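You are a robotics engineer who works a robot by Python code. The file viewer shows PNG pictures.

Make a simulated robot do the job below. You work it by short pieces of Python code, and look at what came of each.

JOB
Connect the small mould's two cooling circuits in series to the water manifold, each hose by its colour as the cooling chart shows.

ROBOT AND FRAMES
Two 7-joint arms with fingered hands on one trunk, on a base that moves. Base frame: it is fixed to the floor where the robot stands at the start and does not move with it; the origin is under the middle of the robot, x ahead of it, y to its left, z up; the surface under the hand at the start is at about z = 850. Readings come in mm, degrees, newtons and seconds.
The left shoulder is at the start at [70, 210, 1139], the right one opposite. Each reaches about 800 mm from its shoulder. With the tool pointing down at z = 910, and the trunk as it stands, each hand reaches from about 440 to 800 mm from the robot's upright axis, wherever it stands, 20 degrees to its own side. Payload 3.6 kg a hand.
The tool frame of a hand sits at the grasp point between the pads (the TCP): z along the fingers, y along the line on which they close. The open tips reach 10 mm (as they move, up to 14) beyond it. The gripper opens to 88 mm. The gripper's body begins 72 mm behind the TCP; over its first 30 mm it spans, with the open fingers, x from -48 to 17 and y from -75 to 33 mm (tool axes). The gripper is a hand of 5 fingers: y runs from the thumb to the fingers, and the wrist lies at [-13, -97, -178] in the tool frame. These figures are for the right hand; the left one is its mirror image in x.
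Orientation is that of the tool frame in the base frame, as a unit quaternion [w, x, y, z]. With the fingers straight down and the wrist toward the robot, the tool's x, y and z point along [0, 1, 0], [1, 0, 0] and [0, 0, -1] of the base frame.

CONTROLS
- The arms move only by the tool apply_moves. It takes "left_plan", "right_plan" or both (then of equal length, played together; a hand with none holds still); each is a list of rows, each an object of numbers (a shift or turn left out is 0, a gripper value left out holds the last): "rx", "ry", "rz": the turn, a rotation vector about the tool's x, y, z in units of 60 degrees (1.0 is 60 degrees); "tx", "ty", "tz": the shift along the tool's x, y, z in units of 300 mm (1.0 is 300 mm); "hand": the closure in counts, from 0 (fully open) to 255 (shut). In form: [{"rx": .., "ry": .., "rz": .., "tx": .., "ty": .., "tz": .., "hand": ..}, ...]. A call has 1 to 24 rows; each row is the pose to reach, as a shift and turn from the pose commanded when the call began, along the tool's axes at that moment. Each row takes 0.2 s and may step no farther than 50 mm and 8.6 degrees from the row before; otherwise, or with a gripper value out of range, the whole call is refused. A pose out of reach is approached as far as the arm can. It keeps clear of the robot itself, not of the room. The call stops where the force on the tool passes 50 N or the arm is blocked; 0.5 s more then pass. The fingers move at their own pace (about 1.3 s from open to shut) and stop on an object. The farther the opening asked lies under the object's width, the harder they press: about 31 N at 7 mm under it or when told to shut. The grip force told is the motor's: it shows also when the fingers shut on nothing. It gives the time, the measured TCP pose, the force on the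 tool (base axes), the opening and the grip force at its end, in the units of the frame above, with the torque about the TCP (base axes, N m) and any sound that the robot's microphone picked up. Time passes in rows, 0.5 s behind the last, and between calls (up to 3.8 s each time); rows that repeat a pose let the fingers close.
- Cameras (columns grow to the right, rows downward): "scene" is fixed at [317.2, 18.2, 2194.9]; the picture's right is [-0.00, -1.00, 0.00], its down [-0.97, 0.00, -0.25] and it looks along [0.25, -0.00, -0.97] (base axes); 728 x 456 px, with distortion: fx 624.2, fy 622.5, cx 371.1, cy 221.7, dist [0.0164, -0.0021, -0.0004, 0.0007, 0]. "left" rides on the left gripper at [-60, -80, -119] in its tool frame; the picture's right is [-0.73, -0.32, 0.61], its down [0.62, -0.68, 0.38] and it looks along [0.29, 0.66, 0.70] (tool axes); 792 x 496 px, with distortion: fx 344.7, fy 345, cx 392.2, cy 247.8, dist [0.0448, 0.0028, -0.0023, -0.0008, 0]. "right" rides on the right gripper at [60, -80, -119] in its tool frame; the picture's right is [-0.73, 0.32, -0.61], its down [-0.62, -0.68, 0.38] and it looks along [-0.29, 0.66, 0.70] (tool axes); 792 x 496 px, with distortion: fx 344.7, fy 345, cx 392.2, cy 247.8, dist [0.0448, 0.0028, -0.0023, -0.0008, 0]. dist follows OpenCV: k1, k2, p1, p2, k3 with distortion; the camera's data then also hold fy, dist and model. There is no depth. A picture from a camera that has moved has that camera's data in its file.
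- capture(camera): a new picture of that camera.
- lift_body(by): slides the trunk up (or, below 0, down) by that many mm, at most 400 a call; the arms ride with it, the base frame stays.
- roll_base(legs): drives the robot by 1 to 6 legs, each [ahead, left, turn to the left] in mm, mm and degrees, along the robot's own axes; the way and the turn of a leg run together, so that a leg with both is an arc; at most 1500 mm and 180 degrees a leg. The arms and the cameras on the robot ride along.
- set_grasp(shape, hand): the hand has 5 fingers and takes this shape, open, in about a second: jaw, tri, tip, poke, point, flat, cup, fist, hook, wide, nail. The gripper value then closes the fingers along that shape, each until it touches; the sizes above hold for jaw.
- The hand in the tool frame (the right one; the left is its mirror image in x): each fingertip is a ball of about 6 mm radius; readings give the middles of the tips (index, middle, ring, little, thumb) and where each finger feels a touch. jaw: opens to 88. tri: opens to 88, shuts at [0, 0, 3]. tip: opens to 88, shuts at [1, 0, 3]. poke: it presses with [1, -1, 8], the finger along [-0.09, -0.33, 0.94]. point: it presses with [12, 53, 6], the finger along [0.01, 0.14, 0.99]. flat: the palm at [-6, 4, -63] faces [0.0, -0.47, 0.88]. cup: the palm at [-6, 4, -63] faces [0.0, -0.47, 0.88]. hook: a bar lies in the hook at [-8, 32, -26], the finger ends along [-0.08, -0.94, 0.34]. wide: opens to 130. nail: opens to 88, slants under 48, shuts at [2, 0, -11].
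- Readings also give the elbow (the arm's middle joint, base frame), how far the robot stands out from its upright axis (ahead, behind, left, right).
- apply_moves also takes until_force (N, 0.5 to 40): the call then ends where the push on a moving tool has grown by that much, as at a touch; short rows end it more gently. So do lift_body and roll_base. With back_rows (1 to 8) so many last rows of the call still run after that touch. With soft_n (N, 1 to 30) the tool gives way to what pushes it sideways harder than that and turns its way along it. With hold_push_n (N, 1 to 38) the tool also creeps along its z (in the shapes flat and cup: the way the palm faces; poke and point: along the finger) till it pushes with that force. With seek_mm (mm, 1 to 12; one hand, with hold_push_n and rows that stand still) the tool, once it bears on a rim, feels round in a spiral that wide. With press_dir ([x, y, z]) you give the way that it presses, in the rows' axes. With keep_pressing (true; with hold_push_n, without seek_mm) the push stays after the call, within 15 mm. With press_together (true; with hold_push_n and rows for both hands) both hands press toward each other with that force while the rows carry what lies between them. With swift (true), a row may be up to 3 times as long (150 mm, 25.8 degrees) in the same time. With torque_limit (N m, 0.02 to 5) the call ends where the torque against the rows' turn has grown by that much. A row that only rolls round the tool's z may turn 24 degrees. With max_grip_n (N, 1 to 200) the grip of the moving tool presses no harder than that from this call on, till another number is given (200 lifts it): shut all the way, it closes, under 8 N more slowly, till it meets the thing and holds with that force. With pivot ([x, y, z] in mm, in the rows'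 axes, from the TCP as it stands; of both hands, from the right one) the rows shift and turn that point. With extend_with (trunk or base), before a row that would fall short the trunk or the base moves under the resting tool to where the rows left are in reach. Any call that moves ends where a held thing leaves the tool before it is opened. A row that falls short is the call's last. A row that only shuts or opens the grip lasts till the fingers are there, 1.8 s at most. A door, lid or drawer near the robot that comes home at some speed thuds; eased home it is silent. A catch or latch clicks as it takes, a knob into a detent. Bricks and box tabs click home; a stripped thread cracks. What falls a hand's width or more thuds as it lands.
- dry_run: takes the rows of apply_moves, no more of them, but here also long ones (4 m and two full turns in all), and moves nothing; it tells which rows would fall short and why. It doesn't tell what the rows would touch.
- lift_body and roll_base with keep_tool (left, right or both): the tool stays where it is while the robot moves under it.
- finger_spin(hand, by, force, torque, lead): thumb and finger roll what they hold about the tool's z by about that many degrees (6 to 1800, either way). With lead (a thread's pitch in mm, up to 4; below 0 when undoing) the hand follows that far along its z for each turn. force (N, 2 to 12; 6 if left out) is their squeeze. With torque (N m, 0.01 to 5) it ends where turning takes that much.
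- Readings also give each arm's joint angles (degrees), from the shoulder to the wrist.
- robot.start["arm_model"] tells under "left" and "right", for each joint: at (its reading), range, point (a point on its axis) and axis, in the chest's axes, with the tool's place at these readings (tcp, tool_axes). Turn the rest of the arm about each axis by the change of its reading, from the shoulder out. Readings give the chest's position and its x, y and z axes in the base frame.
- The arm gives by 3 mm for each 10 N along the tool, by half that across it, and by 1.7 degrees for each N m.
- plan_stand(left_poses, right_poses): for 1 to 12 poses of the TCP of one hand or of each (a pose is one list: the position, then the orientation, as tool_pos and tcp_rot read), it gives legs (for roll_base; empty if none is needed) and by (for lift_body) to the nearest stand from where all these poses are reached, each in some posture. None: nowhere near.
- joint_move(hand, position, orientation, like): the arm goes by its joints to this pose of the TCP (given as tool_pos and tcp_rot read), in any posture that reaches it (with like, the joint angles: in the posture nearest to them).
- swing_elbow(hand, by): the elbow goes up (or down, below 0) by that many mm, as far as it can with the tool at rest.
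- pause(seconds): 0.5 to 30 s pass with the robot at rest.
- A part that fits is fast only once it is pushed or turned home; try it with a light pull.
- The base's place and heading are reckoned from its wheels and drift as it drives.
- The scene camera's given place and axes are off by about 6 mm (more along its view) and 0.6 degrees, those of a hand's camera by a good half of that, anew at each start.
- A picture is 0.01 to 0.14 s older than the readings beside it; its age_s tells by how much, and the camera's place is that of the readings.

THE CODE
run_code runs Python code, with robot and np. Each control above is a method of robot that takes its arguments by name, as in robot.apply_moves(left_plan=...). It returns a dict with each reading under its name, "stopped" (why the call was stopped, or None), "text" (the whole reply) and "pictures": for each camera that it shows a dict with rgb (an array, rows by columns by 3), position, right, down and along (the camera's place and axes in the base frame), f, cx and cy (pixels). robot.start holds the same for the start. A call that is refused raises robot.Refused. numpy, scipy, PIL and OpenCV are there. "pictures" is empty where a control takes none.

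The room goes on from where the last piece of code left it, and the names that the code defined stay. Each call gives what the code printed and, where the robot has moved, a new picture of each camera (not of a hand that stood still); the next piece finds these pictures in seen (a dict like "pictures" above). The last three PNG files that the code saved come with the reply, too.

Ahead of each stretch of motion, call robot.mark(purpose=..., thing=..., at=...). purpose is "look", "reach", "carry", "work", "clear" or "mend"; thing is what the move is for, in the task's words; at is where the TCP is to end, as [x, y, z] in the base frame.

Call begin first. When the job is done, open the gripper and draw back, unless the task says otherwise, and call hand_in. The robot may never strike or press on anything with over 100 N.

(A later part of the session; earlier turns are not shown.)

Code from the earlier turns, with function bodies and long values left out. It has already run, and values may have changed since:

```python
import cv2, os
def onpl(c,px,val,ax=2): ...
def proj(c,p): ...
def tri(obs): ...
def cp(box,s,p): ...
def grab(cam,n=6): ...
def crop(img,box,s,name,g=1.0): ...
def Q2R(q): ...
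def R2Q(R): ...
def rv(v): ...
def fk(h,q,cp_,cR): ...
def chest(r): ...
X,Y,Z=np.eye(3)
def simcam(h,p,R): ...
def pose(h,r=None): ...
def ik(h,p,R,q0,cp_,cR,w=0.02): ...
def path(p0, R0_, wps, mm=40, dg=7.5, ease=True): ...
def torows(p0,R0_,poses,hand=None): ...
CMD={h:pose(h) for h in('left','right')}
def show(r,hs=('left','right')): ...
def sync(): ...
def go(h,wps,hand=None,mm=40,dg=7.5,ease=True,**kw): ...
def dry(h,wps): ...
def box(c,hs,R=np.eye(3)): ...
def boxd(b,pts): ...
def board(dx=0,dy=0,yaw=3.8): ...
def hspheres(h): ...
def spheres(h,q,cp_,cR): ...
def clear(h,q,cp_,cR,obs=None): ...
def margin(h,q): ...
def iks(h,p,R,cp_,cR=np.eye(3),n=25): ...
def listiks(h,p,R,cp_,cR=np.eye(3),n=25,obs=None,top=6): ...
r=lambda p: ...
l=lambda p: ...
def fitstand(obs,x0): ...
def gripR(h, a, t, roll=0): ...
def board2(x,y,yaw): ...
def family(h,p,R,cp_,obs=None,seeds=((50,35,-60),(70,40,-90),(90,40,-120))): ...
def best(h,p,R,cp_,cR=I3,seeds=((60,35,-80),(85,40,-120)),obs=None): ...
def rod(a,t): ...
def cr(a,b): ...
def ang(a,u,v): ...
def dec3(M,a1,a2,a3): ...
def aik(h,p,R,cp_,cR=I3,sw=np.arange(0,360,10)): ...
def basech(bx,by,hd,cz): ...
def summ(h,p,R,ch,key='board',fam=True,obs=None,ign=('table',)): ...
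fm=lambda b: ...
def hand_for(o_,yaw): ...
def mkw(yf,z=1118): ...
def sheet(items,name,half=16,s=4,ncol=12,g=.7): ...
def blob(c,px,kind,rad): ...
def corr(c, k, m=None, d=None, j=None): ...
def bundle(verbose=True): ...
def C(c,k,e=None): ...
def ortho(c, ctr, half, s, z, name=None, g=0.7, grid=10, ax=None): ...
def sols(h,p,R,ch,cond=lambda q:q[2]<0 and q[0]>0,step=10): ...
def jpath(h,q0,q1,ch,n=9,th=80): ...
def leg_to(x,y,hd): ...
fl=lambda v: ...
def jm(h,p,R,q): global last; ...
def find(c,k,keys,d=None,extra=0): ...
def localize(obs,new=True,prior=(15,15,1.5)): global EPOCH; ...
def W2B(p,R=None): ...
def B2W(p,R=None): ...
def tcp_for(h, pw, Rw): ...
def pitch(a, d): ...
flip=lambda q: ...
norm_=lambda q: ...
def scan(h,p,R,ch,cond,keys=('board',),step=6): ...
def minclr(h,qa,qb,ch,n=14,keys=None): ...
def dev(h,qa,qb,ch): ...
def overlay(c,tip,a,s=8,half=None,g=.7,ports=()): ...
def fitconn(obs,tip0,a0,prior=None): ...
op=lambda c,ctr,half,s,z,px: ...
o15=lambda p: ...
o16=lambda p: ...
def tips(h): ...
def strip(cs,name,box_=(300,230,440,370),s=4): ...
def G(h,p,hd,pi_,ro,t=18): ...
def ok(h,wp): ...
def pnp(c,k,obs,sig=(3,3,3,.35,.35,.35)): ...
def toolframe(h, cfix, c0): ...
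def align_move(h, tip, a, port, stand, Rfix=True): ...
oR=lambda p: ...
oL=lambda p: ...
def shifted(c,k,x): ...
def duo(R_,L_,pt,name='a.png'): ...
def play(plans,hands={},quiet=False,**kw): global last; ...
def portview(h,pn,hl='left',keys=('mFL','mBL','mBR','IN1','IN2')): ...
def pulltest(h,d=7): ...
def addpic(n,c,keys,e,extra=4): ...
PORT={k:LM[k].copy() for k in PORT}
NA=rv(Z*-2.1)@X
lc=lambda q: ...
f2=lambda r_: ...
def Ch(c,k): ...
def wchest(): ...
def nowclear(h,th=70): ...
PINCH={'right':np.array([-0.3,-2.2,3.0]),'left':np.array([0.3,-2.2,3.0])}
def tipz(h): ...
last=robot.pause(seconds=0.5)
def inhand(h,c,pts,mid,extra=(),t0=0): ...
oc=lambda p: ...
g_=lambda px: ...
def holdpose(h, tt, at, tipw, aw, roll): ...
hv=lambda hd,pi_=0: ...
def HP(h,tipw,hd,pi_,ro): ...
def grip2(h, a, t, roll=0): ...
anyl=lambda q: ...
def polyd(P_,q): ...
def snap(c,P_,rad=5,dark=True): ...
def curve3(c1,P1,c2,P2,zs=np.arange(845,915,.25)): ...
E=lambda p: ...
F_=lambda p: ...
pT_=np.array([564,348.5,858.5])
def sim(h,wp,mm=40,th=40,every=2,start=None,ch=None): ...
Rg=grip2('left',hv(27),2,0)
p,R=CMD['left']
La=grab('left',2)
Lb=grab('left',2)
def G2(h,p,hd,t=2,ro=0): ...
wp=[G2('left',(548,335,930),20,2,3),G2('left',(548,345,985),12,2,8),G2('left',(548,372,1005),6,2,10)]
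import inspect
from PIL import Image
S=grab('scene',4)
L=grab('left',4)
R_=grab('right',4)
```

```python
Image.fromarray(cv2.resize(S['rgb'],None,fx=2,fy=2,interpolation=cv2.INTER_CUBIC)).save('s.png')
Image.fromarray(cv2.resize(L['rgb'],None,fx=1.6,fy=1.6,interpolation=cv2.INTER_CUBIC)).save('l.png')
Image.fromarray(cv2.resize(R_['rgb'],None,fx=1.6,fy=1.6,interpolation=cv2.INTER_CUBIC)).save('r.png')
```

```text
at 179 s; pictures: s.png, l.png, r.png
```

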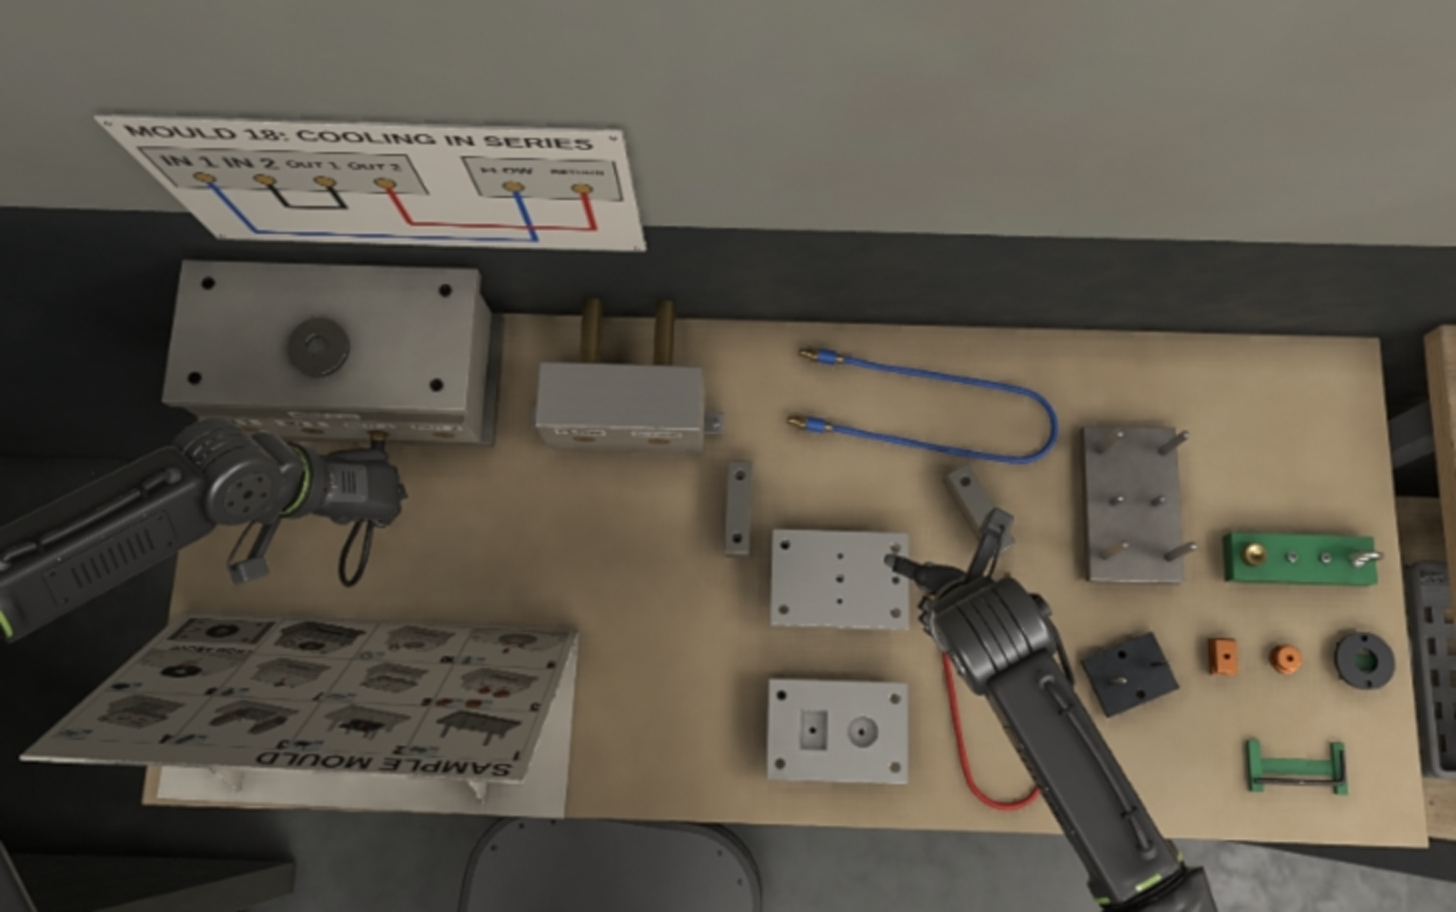

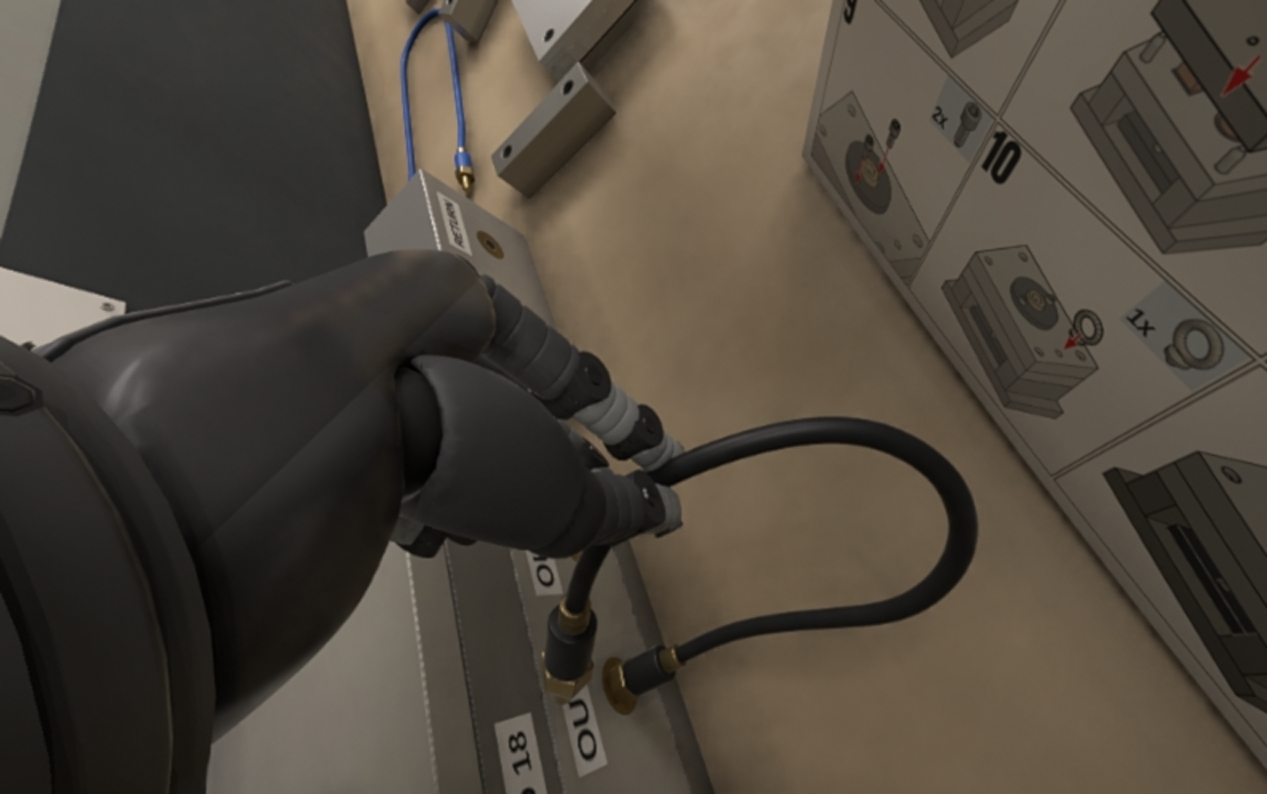

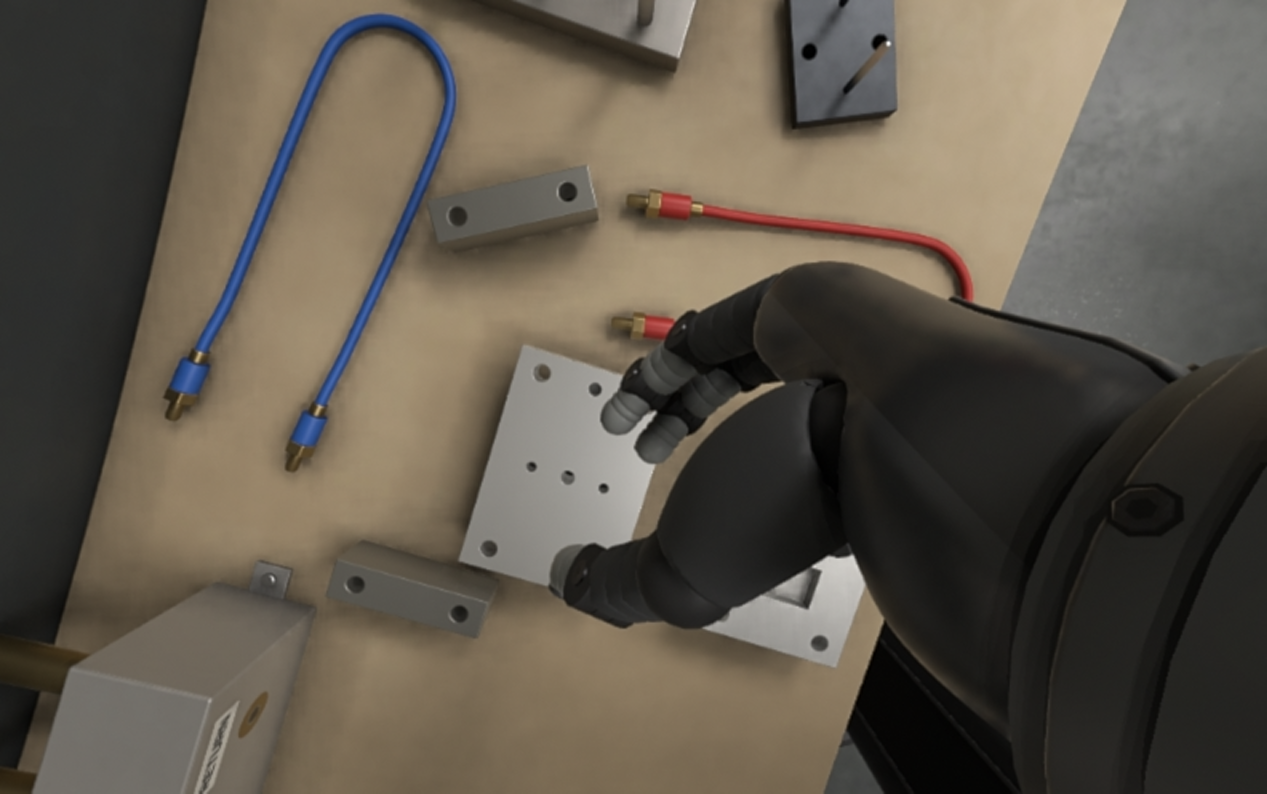

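```python
wp=[G2('left',(538,420,1005),2,2,10),G2('left',(524,468,965),-4,2,8),G2('left',(516,488,915),-6,2,5)]
sim('left',wp+[G2('left',(514,492,866),-6,2,2)],th=60)
print(ok('left',wp+[G2('left',(514,492,866),-6,2,2)]))
print([ (j['range']) for j in robot.start['arm_model']['left']['joints']] if 'joints' in robot.start['arm_model']['left'] else robot.start['arm_model']['left'])
```

```text
[  86.   53. -112.   92.  108.  -44.  -52.] 0 {}
[  80.   60. -110.   88.  115.  -47.  -72.] 0 {}
[  69.   60. -106.   78.  126.  -47.  -94.] 0 {}
[  59.   54. -101.   65.  135.  -48. -108.] 0 {'board': (32, 'fore')}
True
{'at': [139.11, 26.78, -106.15, 83.28, 102.06, -80.86, 54.0], 'range': [[-66.0, 170.0], [-23.0, 147.0], [-147.0, 147.0], [2.0, 144.0], [-164.0, 164.0], [-81.0, 81.0], [-172.0, 172.0]], 'point': [[67.4, 143.3, 0.2], [67.4, 211.2, 0.1], [121.0, 252.7, 62.3], [260.6, 324.7, 211.7], [327.7, 266.2, 251.7], [438.3, 108.1, 296.3], [471.5, 108.0, 252.5]], 'axis': [[0.0, -1.0, 0.0008], [-0.7575, 0.0005, 0.6528], [-0.5828, -0.4512, -0.6759], [0.6457, 0.2478, -0.7222], [-0.5582, 0.7986, -0.2251], [-0.6445, -0.5881, -0.4886], [-0.6046, 0.0007, 0.7965]], 'slides': [False, False, False, False, False, False, False], 'tcp': [535.8, 95.3, 118.8], 'tool_axes': [[0.0001, 1.0, -0.0009], [1.0, 0.0, 0.0035], [0.0035, -0.0009, -1.0]]}
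at 179 s; pictures: scene
```

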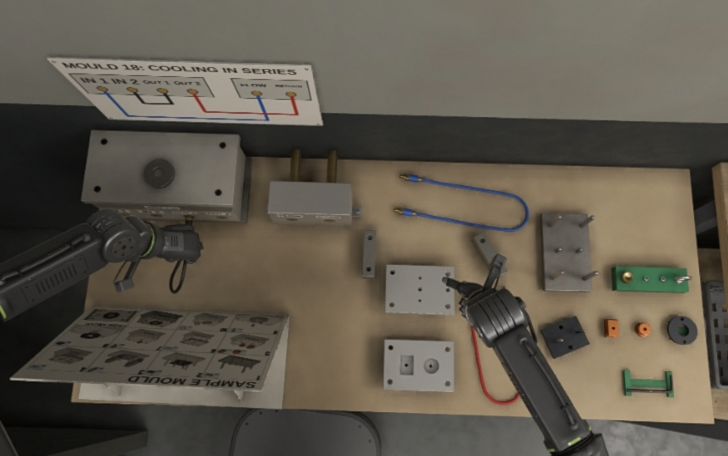

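```python
robot.mark(purpose='mend',thing='black hose, second end laid before IN 2',at=fl(wp[2][0]))
go('left',wp,mm=22,quiet=True);show(last,['left']);nowclear('left')
```

```text
t 182.6 stopped: None base [5.3, 230.4, -7.9] chest [11.4, 228.2, 1348.0]
  left [512.2, 487.9, 918.7] F [0.3, -0.1, 0.0] T [-0.01, 0.01, 0.04] w 0.0 g 12.1 q [70.0, 59.7, -107.7, 77.4, 127.6, -46.8, -95.3] el [303.1, 656.6, 1280.1]
  | left joints allow a turn about the tool's z of: [110.0, -30.0]
  clearance {'board': (65, 'cam')}
at 183 s; pictures: scene, left
```

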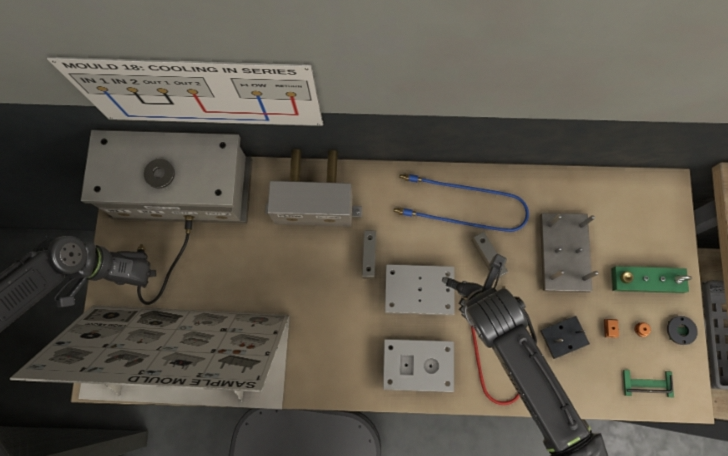

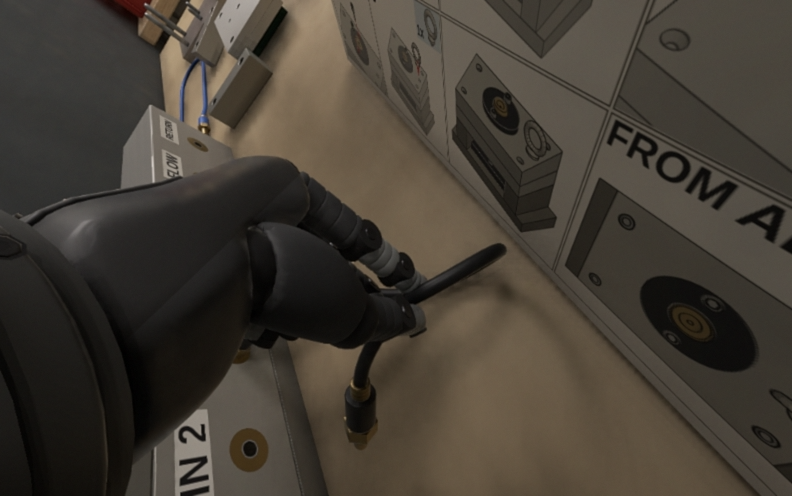

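```python
S=grab('scene',5);L=grab('left',4)
crop(S['rgb'],(100,200,220,320),7,'s.png',.7)
crop(L['rgb'],(280,240,540,480),4,'l.png',.7)
```

```text
at 183 s; pictures: s.png, l.png
```

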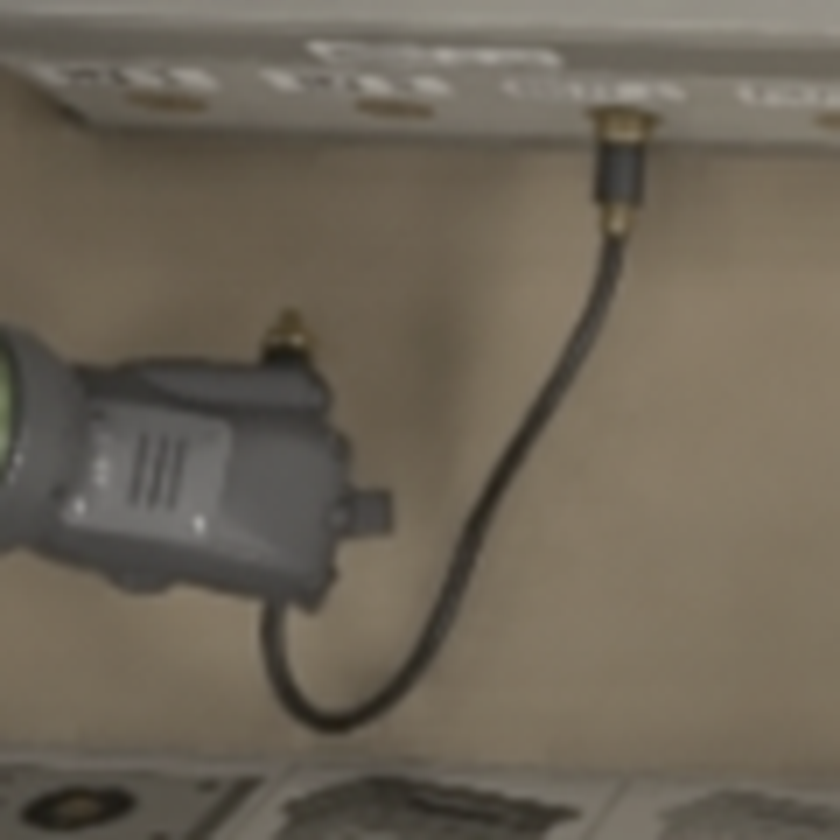

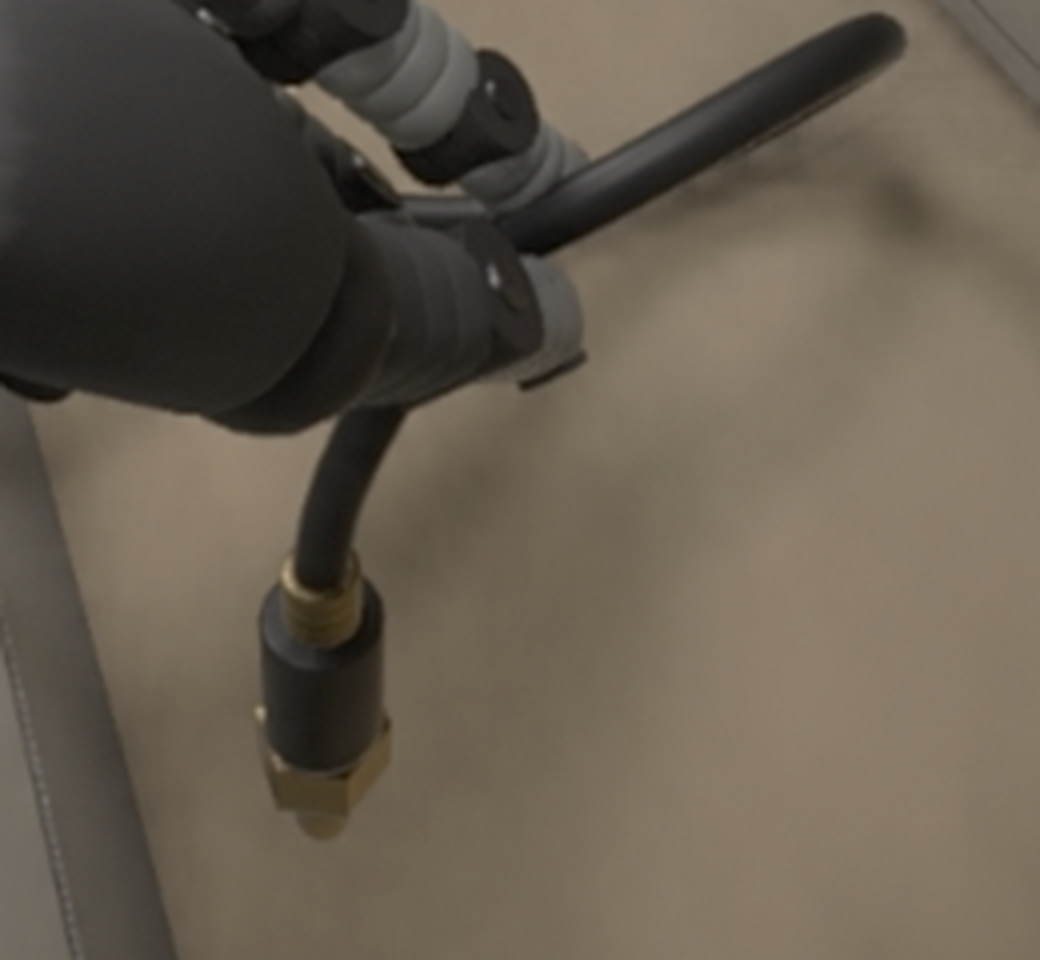

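```python
cS=C(S,'S');cL=C(L,'L');bS=(100,200,220,320);bL=(280,240,540,480)
obs=[(cS,1,cp(bS,7,(290,315)),.5),(cS,18,cp(bS,7,(289,342)),.7),(cL,1,cp(bL,4,(323,822)),1),(cL,50,cp(bL,4,(321,572)),1),(cL,42,cp(bL,4,(321,622)),1)]
tip,a=fitconn(obs,np.array([600,510,870.]),hv(10,-30))
print(tip-a*50)
```

```text
tip [600.4 510.7 876.3] heading 16.9 pitch -37.5 res [-0.7 -1.9 -0.9  0.1  0.5 -0.6 -0.1  0.6  0.1 -0.8]
[562.5 499.2 906.8]
at 183 s; pictures: none, as the robot has not moved
```

```python
wp=[G2('left',(514,488,895),-17,2,4),G2('left',(510,488,868),-20,2,0)]
sim('left',wp,th=60,mm=20)
if ok('left',wp):
    robot.mark(purpose='mend',thing='black hose, second end laid before IN 2',at=fl(wp[-1][0]))
    go('left',wp,mm=10,dg=4,quiet=True);show(last,['left']);nowclear('left');tipz('left')
```

```text
[  69.   58. -107.   75.  129.  -49. -100.] 0 {}
[  62.   52. -103.   63.  134.  -57. -116.] 0 {'board': (44, 'fore')}
t 184.5 stopped: None base [5.3, 230.4, -7.9] chest [11.6, 228.1, 1348.0]
  left [507.3, 489.2, 872.6] F [0.1, -0.2, 0.1] T [-0.05, 0.03, 0.01] w 0.0 g 11.8 q [59.8, 50.7, -100.8, 58.9, 135.0, -59.6, -119.3] el [317.9, 620.0, 1232.6]
  | left joints allow a turn about the tool's z of: [80.0, -90.0]
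  clearance {'table': (39, 'hand'), 'board': (38, 'fore')}
  tip heights [869.1 869.7 868.5] F [0.1, -0.2, 0.1]
at 184 s; pictures: scene, left
```

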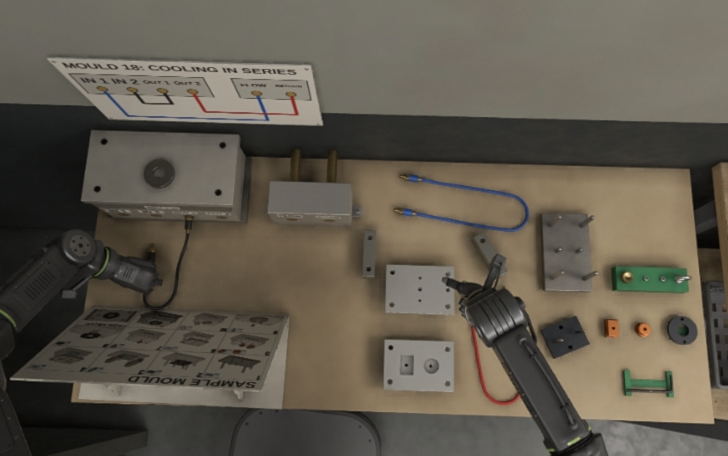

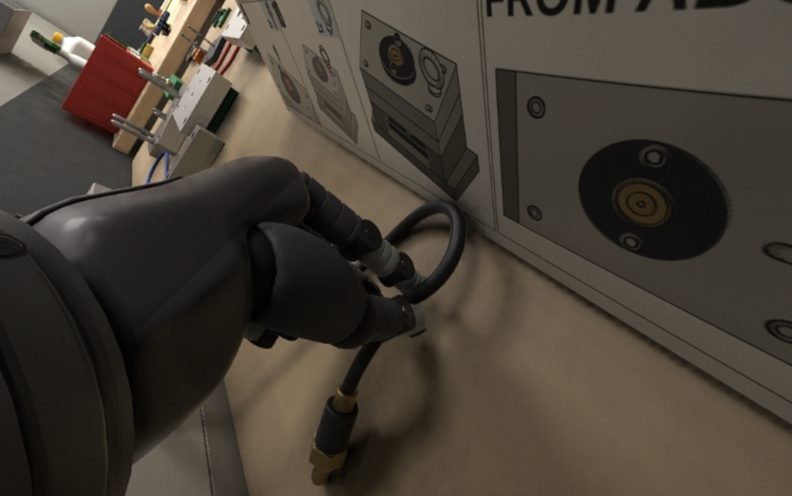

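```python
S=grab('scene',5);L=grab('left',4)
crop(S['rgb'],(100,200,220,320),7,'s.png',.7)
crop(L['rgb'],(260,340,420,496),6,'l.png',.6)
```

```text
at 184 s; pictures: s.png, l.png
```

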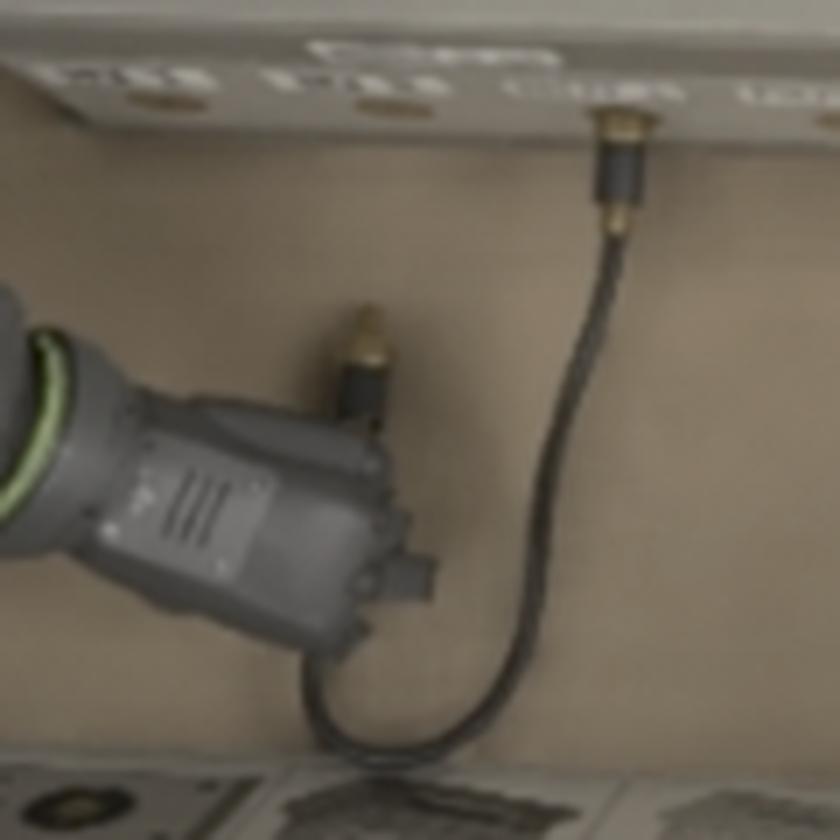

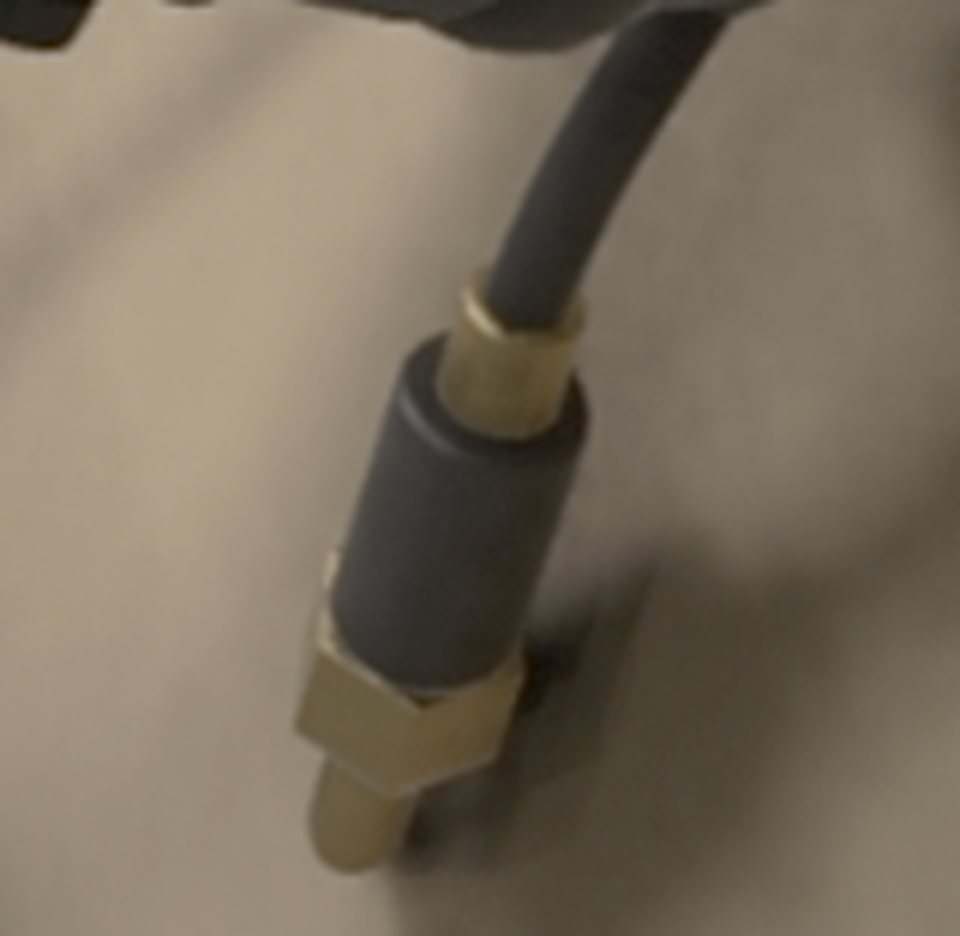

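```python
cS=C(S,'S');cL=C(L,'L');bS=(100,200,220,320);bL=(260,340,420,496)
obs=[(cS,0,cp(bS,7,(371,306)),.5),(cS,18,cp(bS,7,(367,355)),.5),(cS,32,cp(bS,7,(362,395)),.7),(cL,1,cp(bL,6,(355,838)),1),(cL,50,cp(bL,6,(523,303)),1),(cL,42,cp(bL,6,(492,393)),1)]
tip,a=fitconn(obs,np.array([610,490,857.]),hv(0,-10))
print(tip-a*50, tip-a*30)
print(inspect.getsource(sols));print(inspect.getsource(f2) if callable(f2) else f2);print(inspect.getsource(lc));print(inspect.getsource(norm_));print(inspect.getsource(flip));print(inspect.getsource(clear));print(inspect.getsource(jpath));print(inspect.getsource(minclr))
```

```text
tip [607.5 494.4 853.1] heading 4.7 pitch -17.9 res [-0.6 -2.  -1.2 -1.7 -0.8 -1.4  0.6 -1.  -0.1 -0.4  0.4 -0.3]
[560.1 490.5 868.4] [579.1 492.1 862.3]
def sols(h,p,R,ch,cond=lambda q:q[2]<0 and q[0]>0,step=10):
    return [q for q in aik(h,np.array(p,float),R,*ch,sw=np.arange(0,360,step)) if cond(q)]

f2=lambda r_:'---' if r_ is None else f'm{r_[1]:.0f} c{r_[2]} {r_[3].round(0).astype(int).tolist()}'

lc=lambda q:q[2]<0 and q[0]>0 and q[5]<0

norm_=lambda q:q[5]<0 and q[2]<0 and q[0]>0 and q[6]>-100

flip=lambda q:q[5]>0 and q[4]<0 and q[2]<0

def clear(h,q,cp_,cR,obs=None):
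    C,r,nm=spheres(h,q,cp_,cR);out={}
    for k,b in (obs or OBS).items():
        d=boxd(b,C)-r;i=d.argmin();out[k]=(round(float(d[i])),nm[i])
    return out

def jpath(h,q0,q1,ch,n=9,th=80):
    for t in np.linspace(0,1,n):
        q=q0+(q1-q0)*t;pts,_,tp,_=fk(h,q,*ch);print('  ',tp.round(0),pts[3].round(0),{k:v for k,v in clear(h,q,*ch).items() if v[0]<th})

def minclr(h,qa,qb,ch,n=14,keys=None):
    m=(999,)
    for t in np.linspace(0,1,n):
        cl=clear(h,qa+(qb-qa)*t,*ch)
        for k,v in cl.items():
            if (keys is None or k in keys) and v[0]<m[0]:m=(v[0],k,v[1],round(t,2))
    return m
at 184 s; pictures: none, as the robot has not moved
```

```python
def Gw(h,p,hd,pi_,ro,t):
    R=gripR(h,hv(hd,pi_),t,ro);return np.array(p,float)-R@PINCH[h],R
anyq=lambda q:q[2]<0 and q[0]>0
for b in [(9.5,230,-8,1350),(9.5,230,-8,1400),(9.5,230,-20,1400),(9.5,230,5,1400),(9.5,170,-8,1350),(9.5,170,-8,1400),(9.5,120,0,1400),(9.5,120,15,1400)]:
    ch=basech(*b);print(b)
    print('   pick',f2(scan('left',*Gw('left',(580,492,858),5,0,2,6),ch,anyq,('board','mould','panel'))))
    for ro in(5,20,35):
        print('   plug',ro,f2(scan('left',*Gw('left',PORT['IN2']-NA*18,-2.1,0,ro,10),ch,anyq,('board','mould','panel'))))
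```

```text
(9.5, 230, -8, 1350)
   pick m2 c4 [63, 32, -105, 61, 55, -79, 151]
   plug 5 m7 c10 [67, 30, -104, 57, 54, -74, 143]
   plug 20 m18 c10 [68, 37, -101, 60, 65, -63, 136]
   plug 35 m26 c10 [65, 42, -96, 57, 79, -55, 122]
(9.5, 230, -8, 1400)
   pick m7 c4 [54, 25, -97, 44, 49, -74, 145]
   plug 5 m12 c10 [59, 23, -97, 41, 49, -69, 138]
   plug 20 m22 c10 [59, 31, -95, 46, 62, -59, 131]
   plug 35 m30 c10 [57, 35, -89, 43, 78, -51, 115]
(9.5, 230, -20, 1400)
   pick m7 c4 [49, 44, -94, 61, 50, -74, 154]
   plug 5 m10 c10 [55, 44, -94, 60, 49, -71, 147]
   plug 20 m22 c10 [53, 51, -89, 63, 59, -59, 139]
   plug 35 m32 c10 [47, 55, -80, 59, 74, -49, 123]
(9.5, 230, 5, 1400)
   pick ---
   plug 5 ---
   plug 20 ---
   plug 35 ---
(9.5, 170, -8, 1350)
   pick m5 c4 [60, 39, -100, 61, 51, -76, 145]
   plug 5 m10 c10 [65, 37, -99, 57, 51, -71, 137]
   plug 20 m19 c10 [64, 43, -95, 57, 64, -62, 128]
   plug 35 m26 c10 [60, 45, -87, 52, 80, -55, 111]
(9.5, 170, -8, 1400)
   pick m11 c4 [51, 31, -91, 44, 45, -70, 140]
   plug 5 m15 c10 [57, 30, -92, 42, 46, -66, 133]
   plug 20 m24 c10 [56, 35, -88, 43, 61, -57, 122]
   plug 35 m29 c10 [54, 36, -80, 35, 79, -52, 102]
(9.5, 120, 0, 1400)
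   pick ---
   plug 5 ---
   plug 20 ---
   plug 35 ---
(9.5, 120, 15, 1400)
   pick ---
   plug 5 ---
   plug 20 ---
   plug 35 ---
at 184 s; pictures: none, as the robot has not moved
```

```python
for b in [(9.5,230,-8,1400),(9.5,230,-14,1400),(9.5,200,-12,1400),(9.5,170,-8,1400),(9.5,170,-14,1400)]:
    ch=basech(*b);print(b)
    r=scan('left',*Gw('left',(580,492,858),5,0,2,6),ch,anyq,('board',),3);print('   pick',f2(r),r and {k:v for k,v in r[4].items() if v[0]<70})
    for ro in(5,20):
        r=scan('left',*Gw('left',PORT['IN2']-NA*18,-2.1,0,ro,10),ch,anyq,('board',),3);print('   plug',ro,f2(r),r and {k:v for k,v in r[4].items() if v[0]<70})
```

```text
(9.5, 230, -8, 1400)
   pick m18 c79 [65, 20, -129, 44, 74, -63, 151] {'mould': (4, 'cam'), 'table': (24, 'hand')}
   plug 5 m21 c109 [68, 20, -125, 41, 72, -60, 143] {'mould': (10, 'hand'), 'table': (62, 'hand')}
   plug 20 m29 c113 [68, 29, -118, 46, 79, -51, 134] {'mould': (10, 'hand'), 'table': (54, 'hand')}
(9.5, 230, -14, 1400)
   pick m17 c79 [65, 30, -128, 54, -109, 64, -23] {'mould': (4, 'cam'), 'table': (25, 'hand')}
   plug 5 m20 c127 [69, 31, -124, 52, 68, -61, 149] {'mould': (10, 'hand'), 'table': (62, 'hand')}
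   plug 20 m30 c124 [68, 39, -116, 56, 74, -51, 140] {'mould': (10, 'hand'), 'table': (54, 'hand')}
(9.5, 200, -12, 1400)
   pick m18 c79 [64, 31, -125, 51, 69, -63, 153] {'mould': (4, 'cam'), 'table': (24, 'hand')}
   plug 5 m22 c122 [69, 31, -125, 49, 69, -59, 146] {'mould': (10, 'hand'), 'table': (62, 'hand')}
   plug 20 m30 c118 [67, 39, -117, 52, 77, -49, 135] {'mould': (10, 'hand'), 'table': (54, 'hand')}
(9.5, 170, -8, 1400)
   pick m20 c78 [63, 27, -125, 44, 70, -61, 147] {'mould': (4, 'cam'), 'table': (24, 'hand')}
   plug 5 m24 c106 [67, 27, -122, 42, 69, -57, 138] {'mould': (10, 'hand'), 'table': (62, 'hand')}
   plug 20 m28 c110 [68, 33, -119, 43, 83, -47, 126] {'mould': (10, 'hand'), 'table': (54, 'hand')}
(9.5, 170, -14, 1400)
   pick m20 c79 [62, 37, -123, 53, 67, -61, 152] {'mould': (4, 'cam'), 'table': (24, 'hand')}
   plug 5 m24 c123 [68, 37, -123, 52, 67, -57, 145] {'mould': (10, 'hand'), 'table': (62, 'hand')}
   plug 20 m30 c121 [67, 44, -117, 52, 78, -47, 132] {'mould': (10, 'hand'), 'table': (54, 'hand')}
at 184 s; pictures: none, as the robot has not moved
```

```python
wp=[G2('left',(499,495,861),-20,2,0)]
sim('left',wp,th=60,mm=20,every=1)
if ok('left',wp):
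    robot.mark(purpose='mend',thing='black hose, second end laid before IN 2',at=fl(wp[-1][0]))
    go('left',wp,mm=5,dg=4,quiet=True);nowclear('left');tipz('left')
    robot.mark(purpose='clear',thing='black hose',at=fl(wp[-1][0]+Z*50))
    play({'left':[CMD['left']]*2},{'left':160},quiet=True);tips('left')
    last=robot.lift_body(by=52);sync();show(last);nowclear('left')
```

```text
[  58.   52. -101.   60.  135.  -58. -120.] 0 {'board': (29, 'fore')}
  clearance {'table': (31, 'hand'), 'board': (29, 'fore')}
  tip heights [862.9 863.5 862.3] F [0.5, -0.5, -0.7]
  tips [-6.3, 22.3, 3.8] [7.6, 21.9, 2.9] [0.2, -24.7, 3.0] touch None w 32.9 g 0.1
t 188.1 stopped: None base [5.3, 230.4, -7.9] chest [12.7, 226.9, 1401.3]
  left [495.8, 496.9, 914.9] F [-0.2, -0.3, 0.1] T [0.03, 0.03, -0.02] w 33.2 g 0.0 q [58.9, 51.7, -102.2, 59.6, 136.5, -58.1, -121.3] el [315.1, 622.6, 1283.7]
  right [474.8, -133.0, 1134.3] F [0.1, -0.4, 0.5] T [0.01, -0.02, -0.02] w 36.5 g 0.1 q [51.2, 68.4, -57.9, 108.6, 71.4, -74.8, 144.0] el [124.4, -279.9, 1328.5]
  clearance {'board': (61, 'hand')}
at 188 s; pictures: scene, right, left
```

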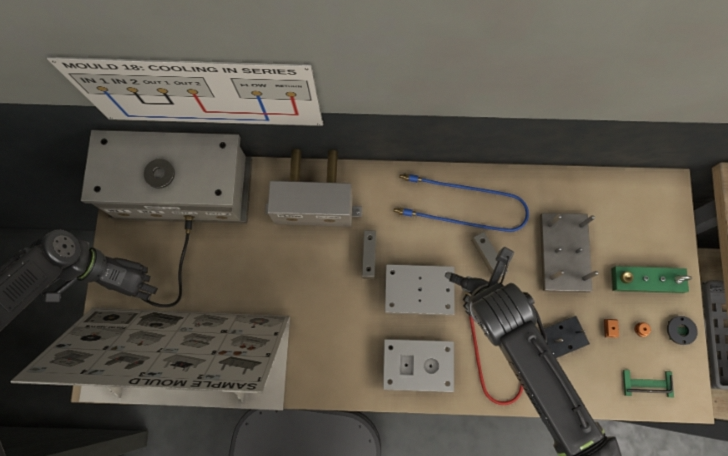

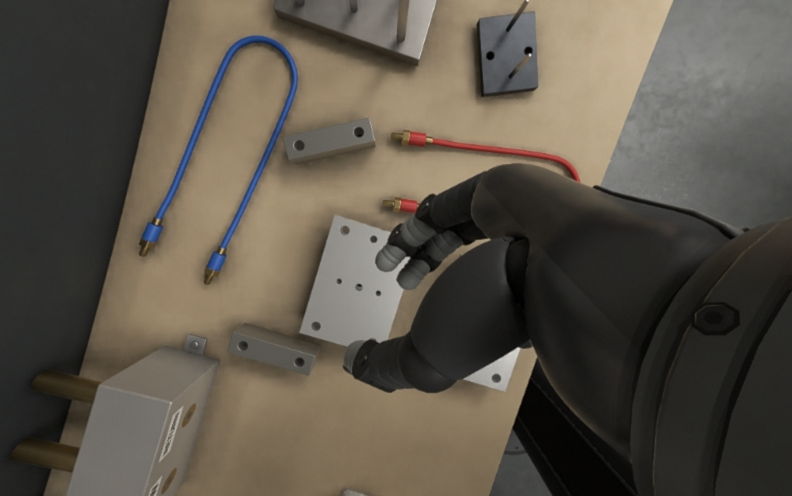

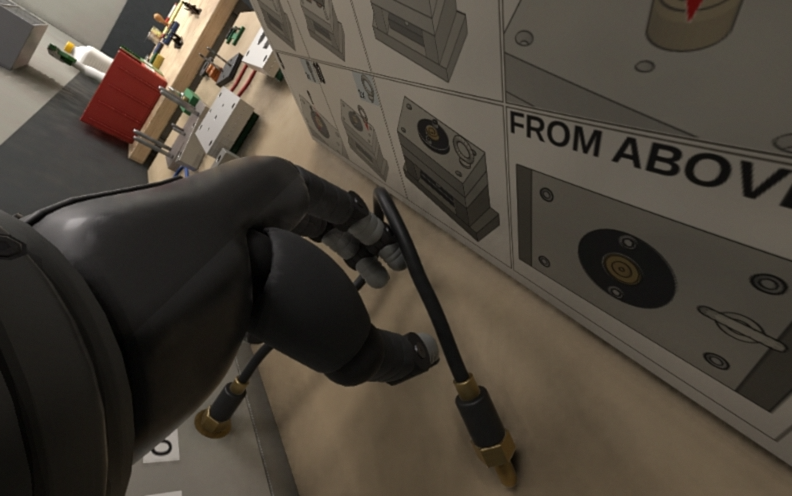

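```python
S=grab('scene',5);L=grab('left',4)
crop(S['rgb'],(80,200,220,340),6,'s.png',.7)
crop(L['rgb'],(280,150,600,496),3,'l.png',.6)
print(last['text'])
```

```text
time: 188.1
left_tool_pos: [495.8, 496.9, 914.9]
left_tcp_rot: [0.003, 0.985, -0.173, 0.017]
left_contact_force: [-0.2, -0.3, 0.1]
left_wrist_torque: [0.03, 0.03, -0.02]
left_width: 33.2
left_grip_force: 0.0
left_shape: tri
left_fingertips: [[-6.3, 22.3, 3.8], [7.6, 21.9, 2.9], [20.7, -6.9, -46.2], [29.9, -6.6, -52.3], [0.4, -22.4, 2.8]]
left_joint angles: [58.9, 51.7, -102.2, 59.6, 136.5, -58.1, -121.3]
left_elbow: [315.1, 622.6, 1283.7]
right_tool_pos: [474.8, -133.0, 1134.3]
right_tcp_rot: [-0.361, 0.899, -0.164, 0.184]
right_contact_force: [0.1, -0.4, 0.5]
right_wrist_torque: [0.01, -0.02, -0.02]
right_width: 36.5
right_grip_force: 0.1
right_shape: tri
right_fingertips: [[7.3, 23.6, 2.9], [-7.9, 24.3, 2.7], [-20.7, -5.4, -46.8], [-30.1, -6.6, -52.2], [0.9, -24.7, 3.1]]
right_joint angles: [51.2, 68.4, -57.9, 108.6, 71.4, -74.8, 144.0]
right_elbow: [124.4, -279.9, 1328.5]
trunk travel left (down, up): [-938.0, 2.0]
robot x, y, heading: [5.3, 230.4, -7.9]
stands out: [542.0, 267.0, 503.0, 559.0]
chest position: [12.7, 226.9, 1401.3]
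chest axes: [[0.9906, -0.1369, -0.0029], [0.1369, 0.9906, 0.0001], [0.0029, -0.0005, 1.0]]
at 188 s; pictures: s.png, l.png
```

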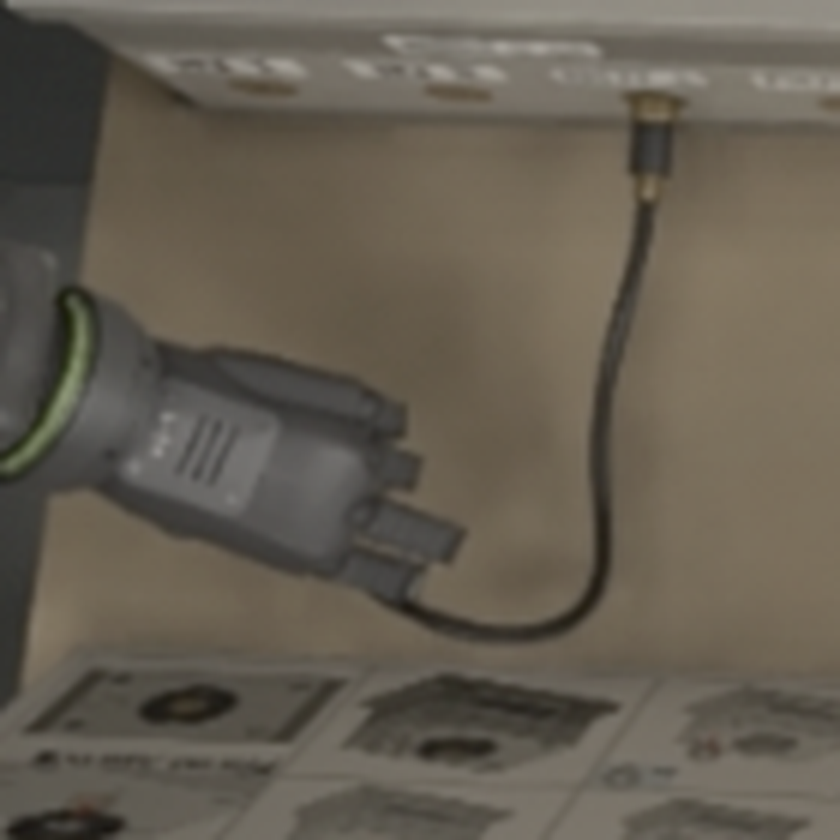

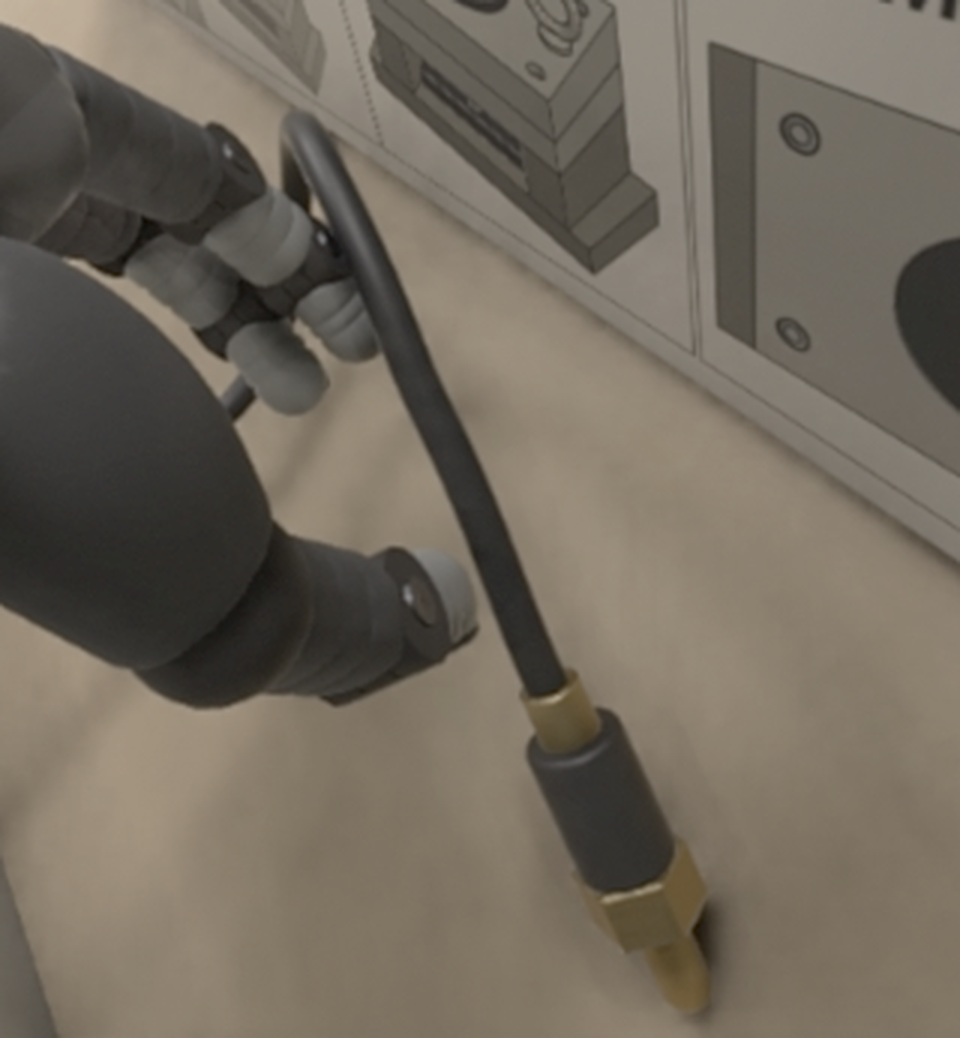

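```python
cS=C(S,'S');cL=C(L,'L');bS=(80,200,220,340);bL=(280,150,600,496)
obs=[(cL,1,cp(bL,3,(687,1000)),1),(cL,50,cp(bL,3,(550,686)),.7),(cL,42,cp(bL,3,(573,738)),.7),(cL,22,cp(bL,3,(632,860)),1)]
t0=onpl(cL,cp(bL,3,(687,1000)),854);print(t0)
tip,a=fitconn(obs,t0,hv(75,-30),lambda t_,a_:np.array([(t_[2]-853.5)/.5]))
print(tip-a*50, tip-a*30)
Image.fromarray(overlay(cL,tip,a)).save('a.png')
for pl,ps in [((300,125),(500,635)),((345,220),(440,622)),((385,320),(385,600))]:
    print(tri([(cL,cp(bL,3,pl)),(cS,cp(bS,6,ps))]))
```

```text
[540.9 554.  854. ]
tip [541.1 554.7 853.5] heading 47.8 pitch -36.7 res [ 0.6 -0.5  0.3  0.2 -0.  -0.6 -1.   1.1 -0. ]
[514.1 525.  883.4] [524.9 536.9 871.4]
(array([463.3, 440. , 914.3]), [1.0, 1.0])
(array([470.7, 461.8, 911.1]), [3.4, 3.4])
(array([479.3, 481.7, 910. ]), [4.3, 4.3])
at 188 s; pictures: a.png
```

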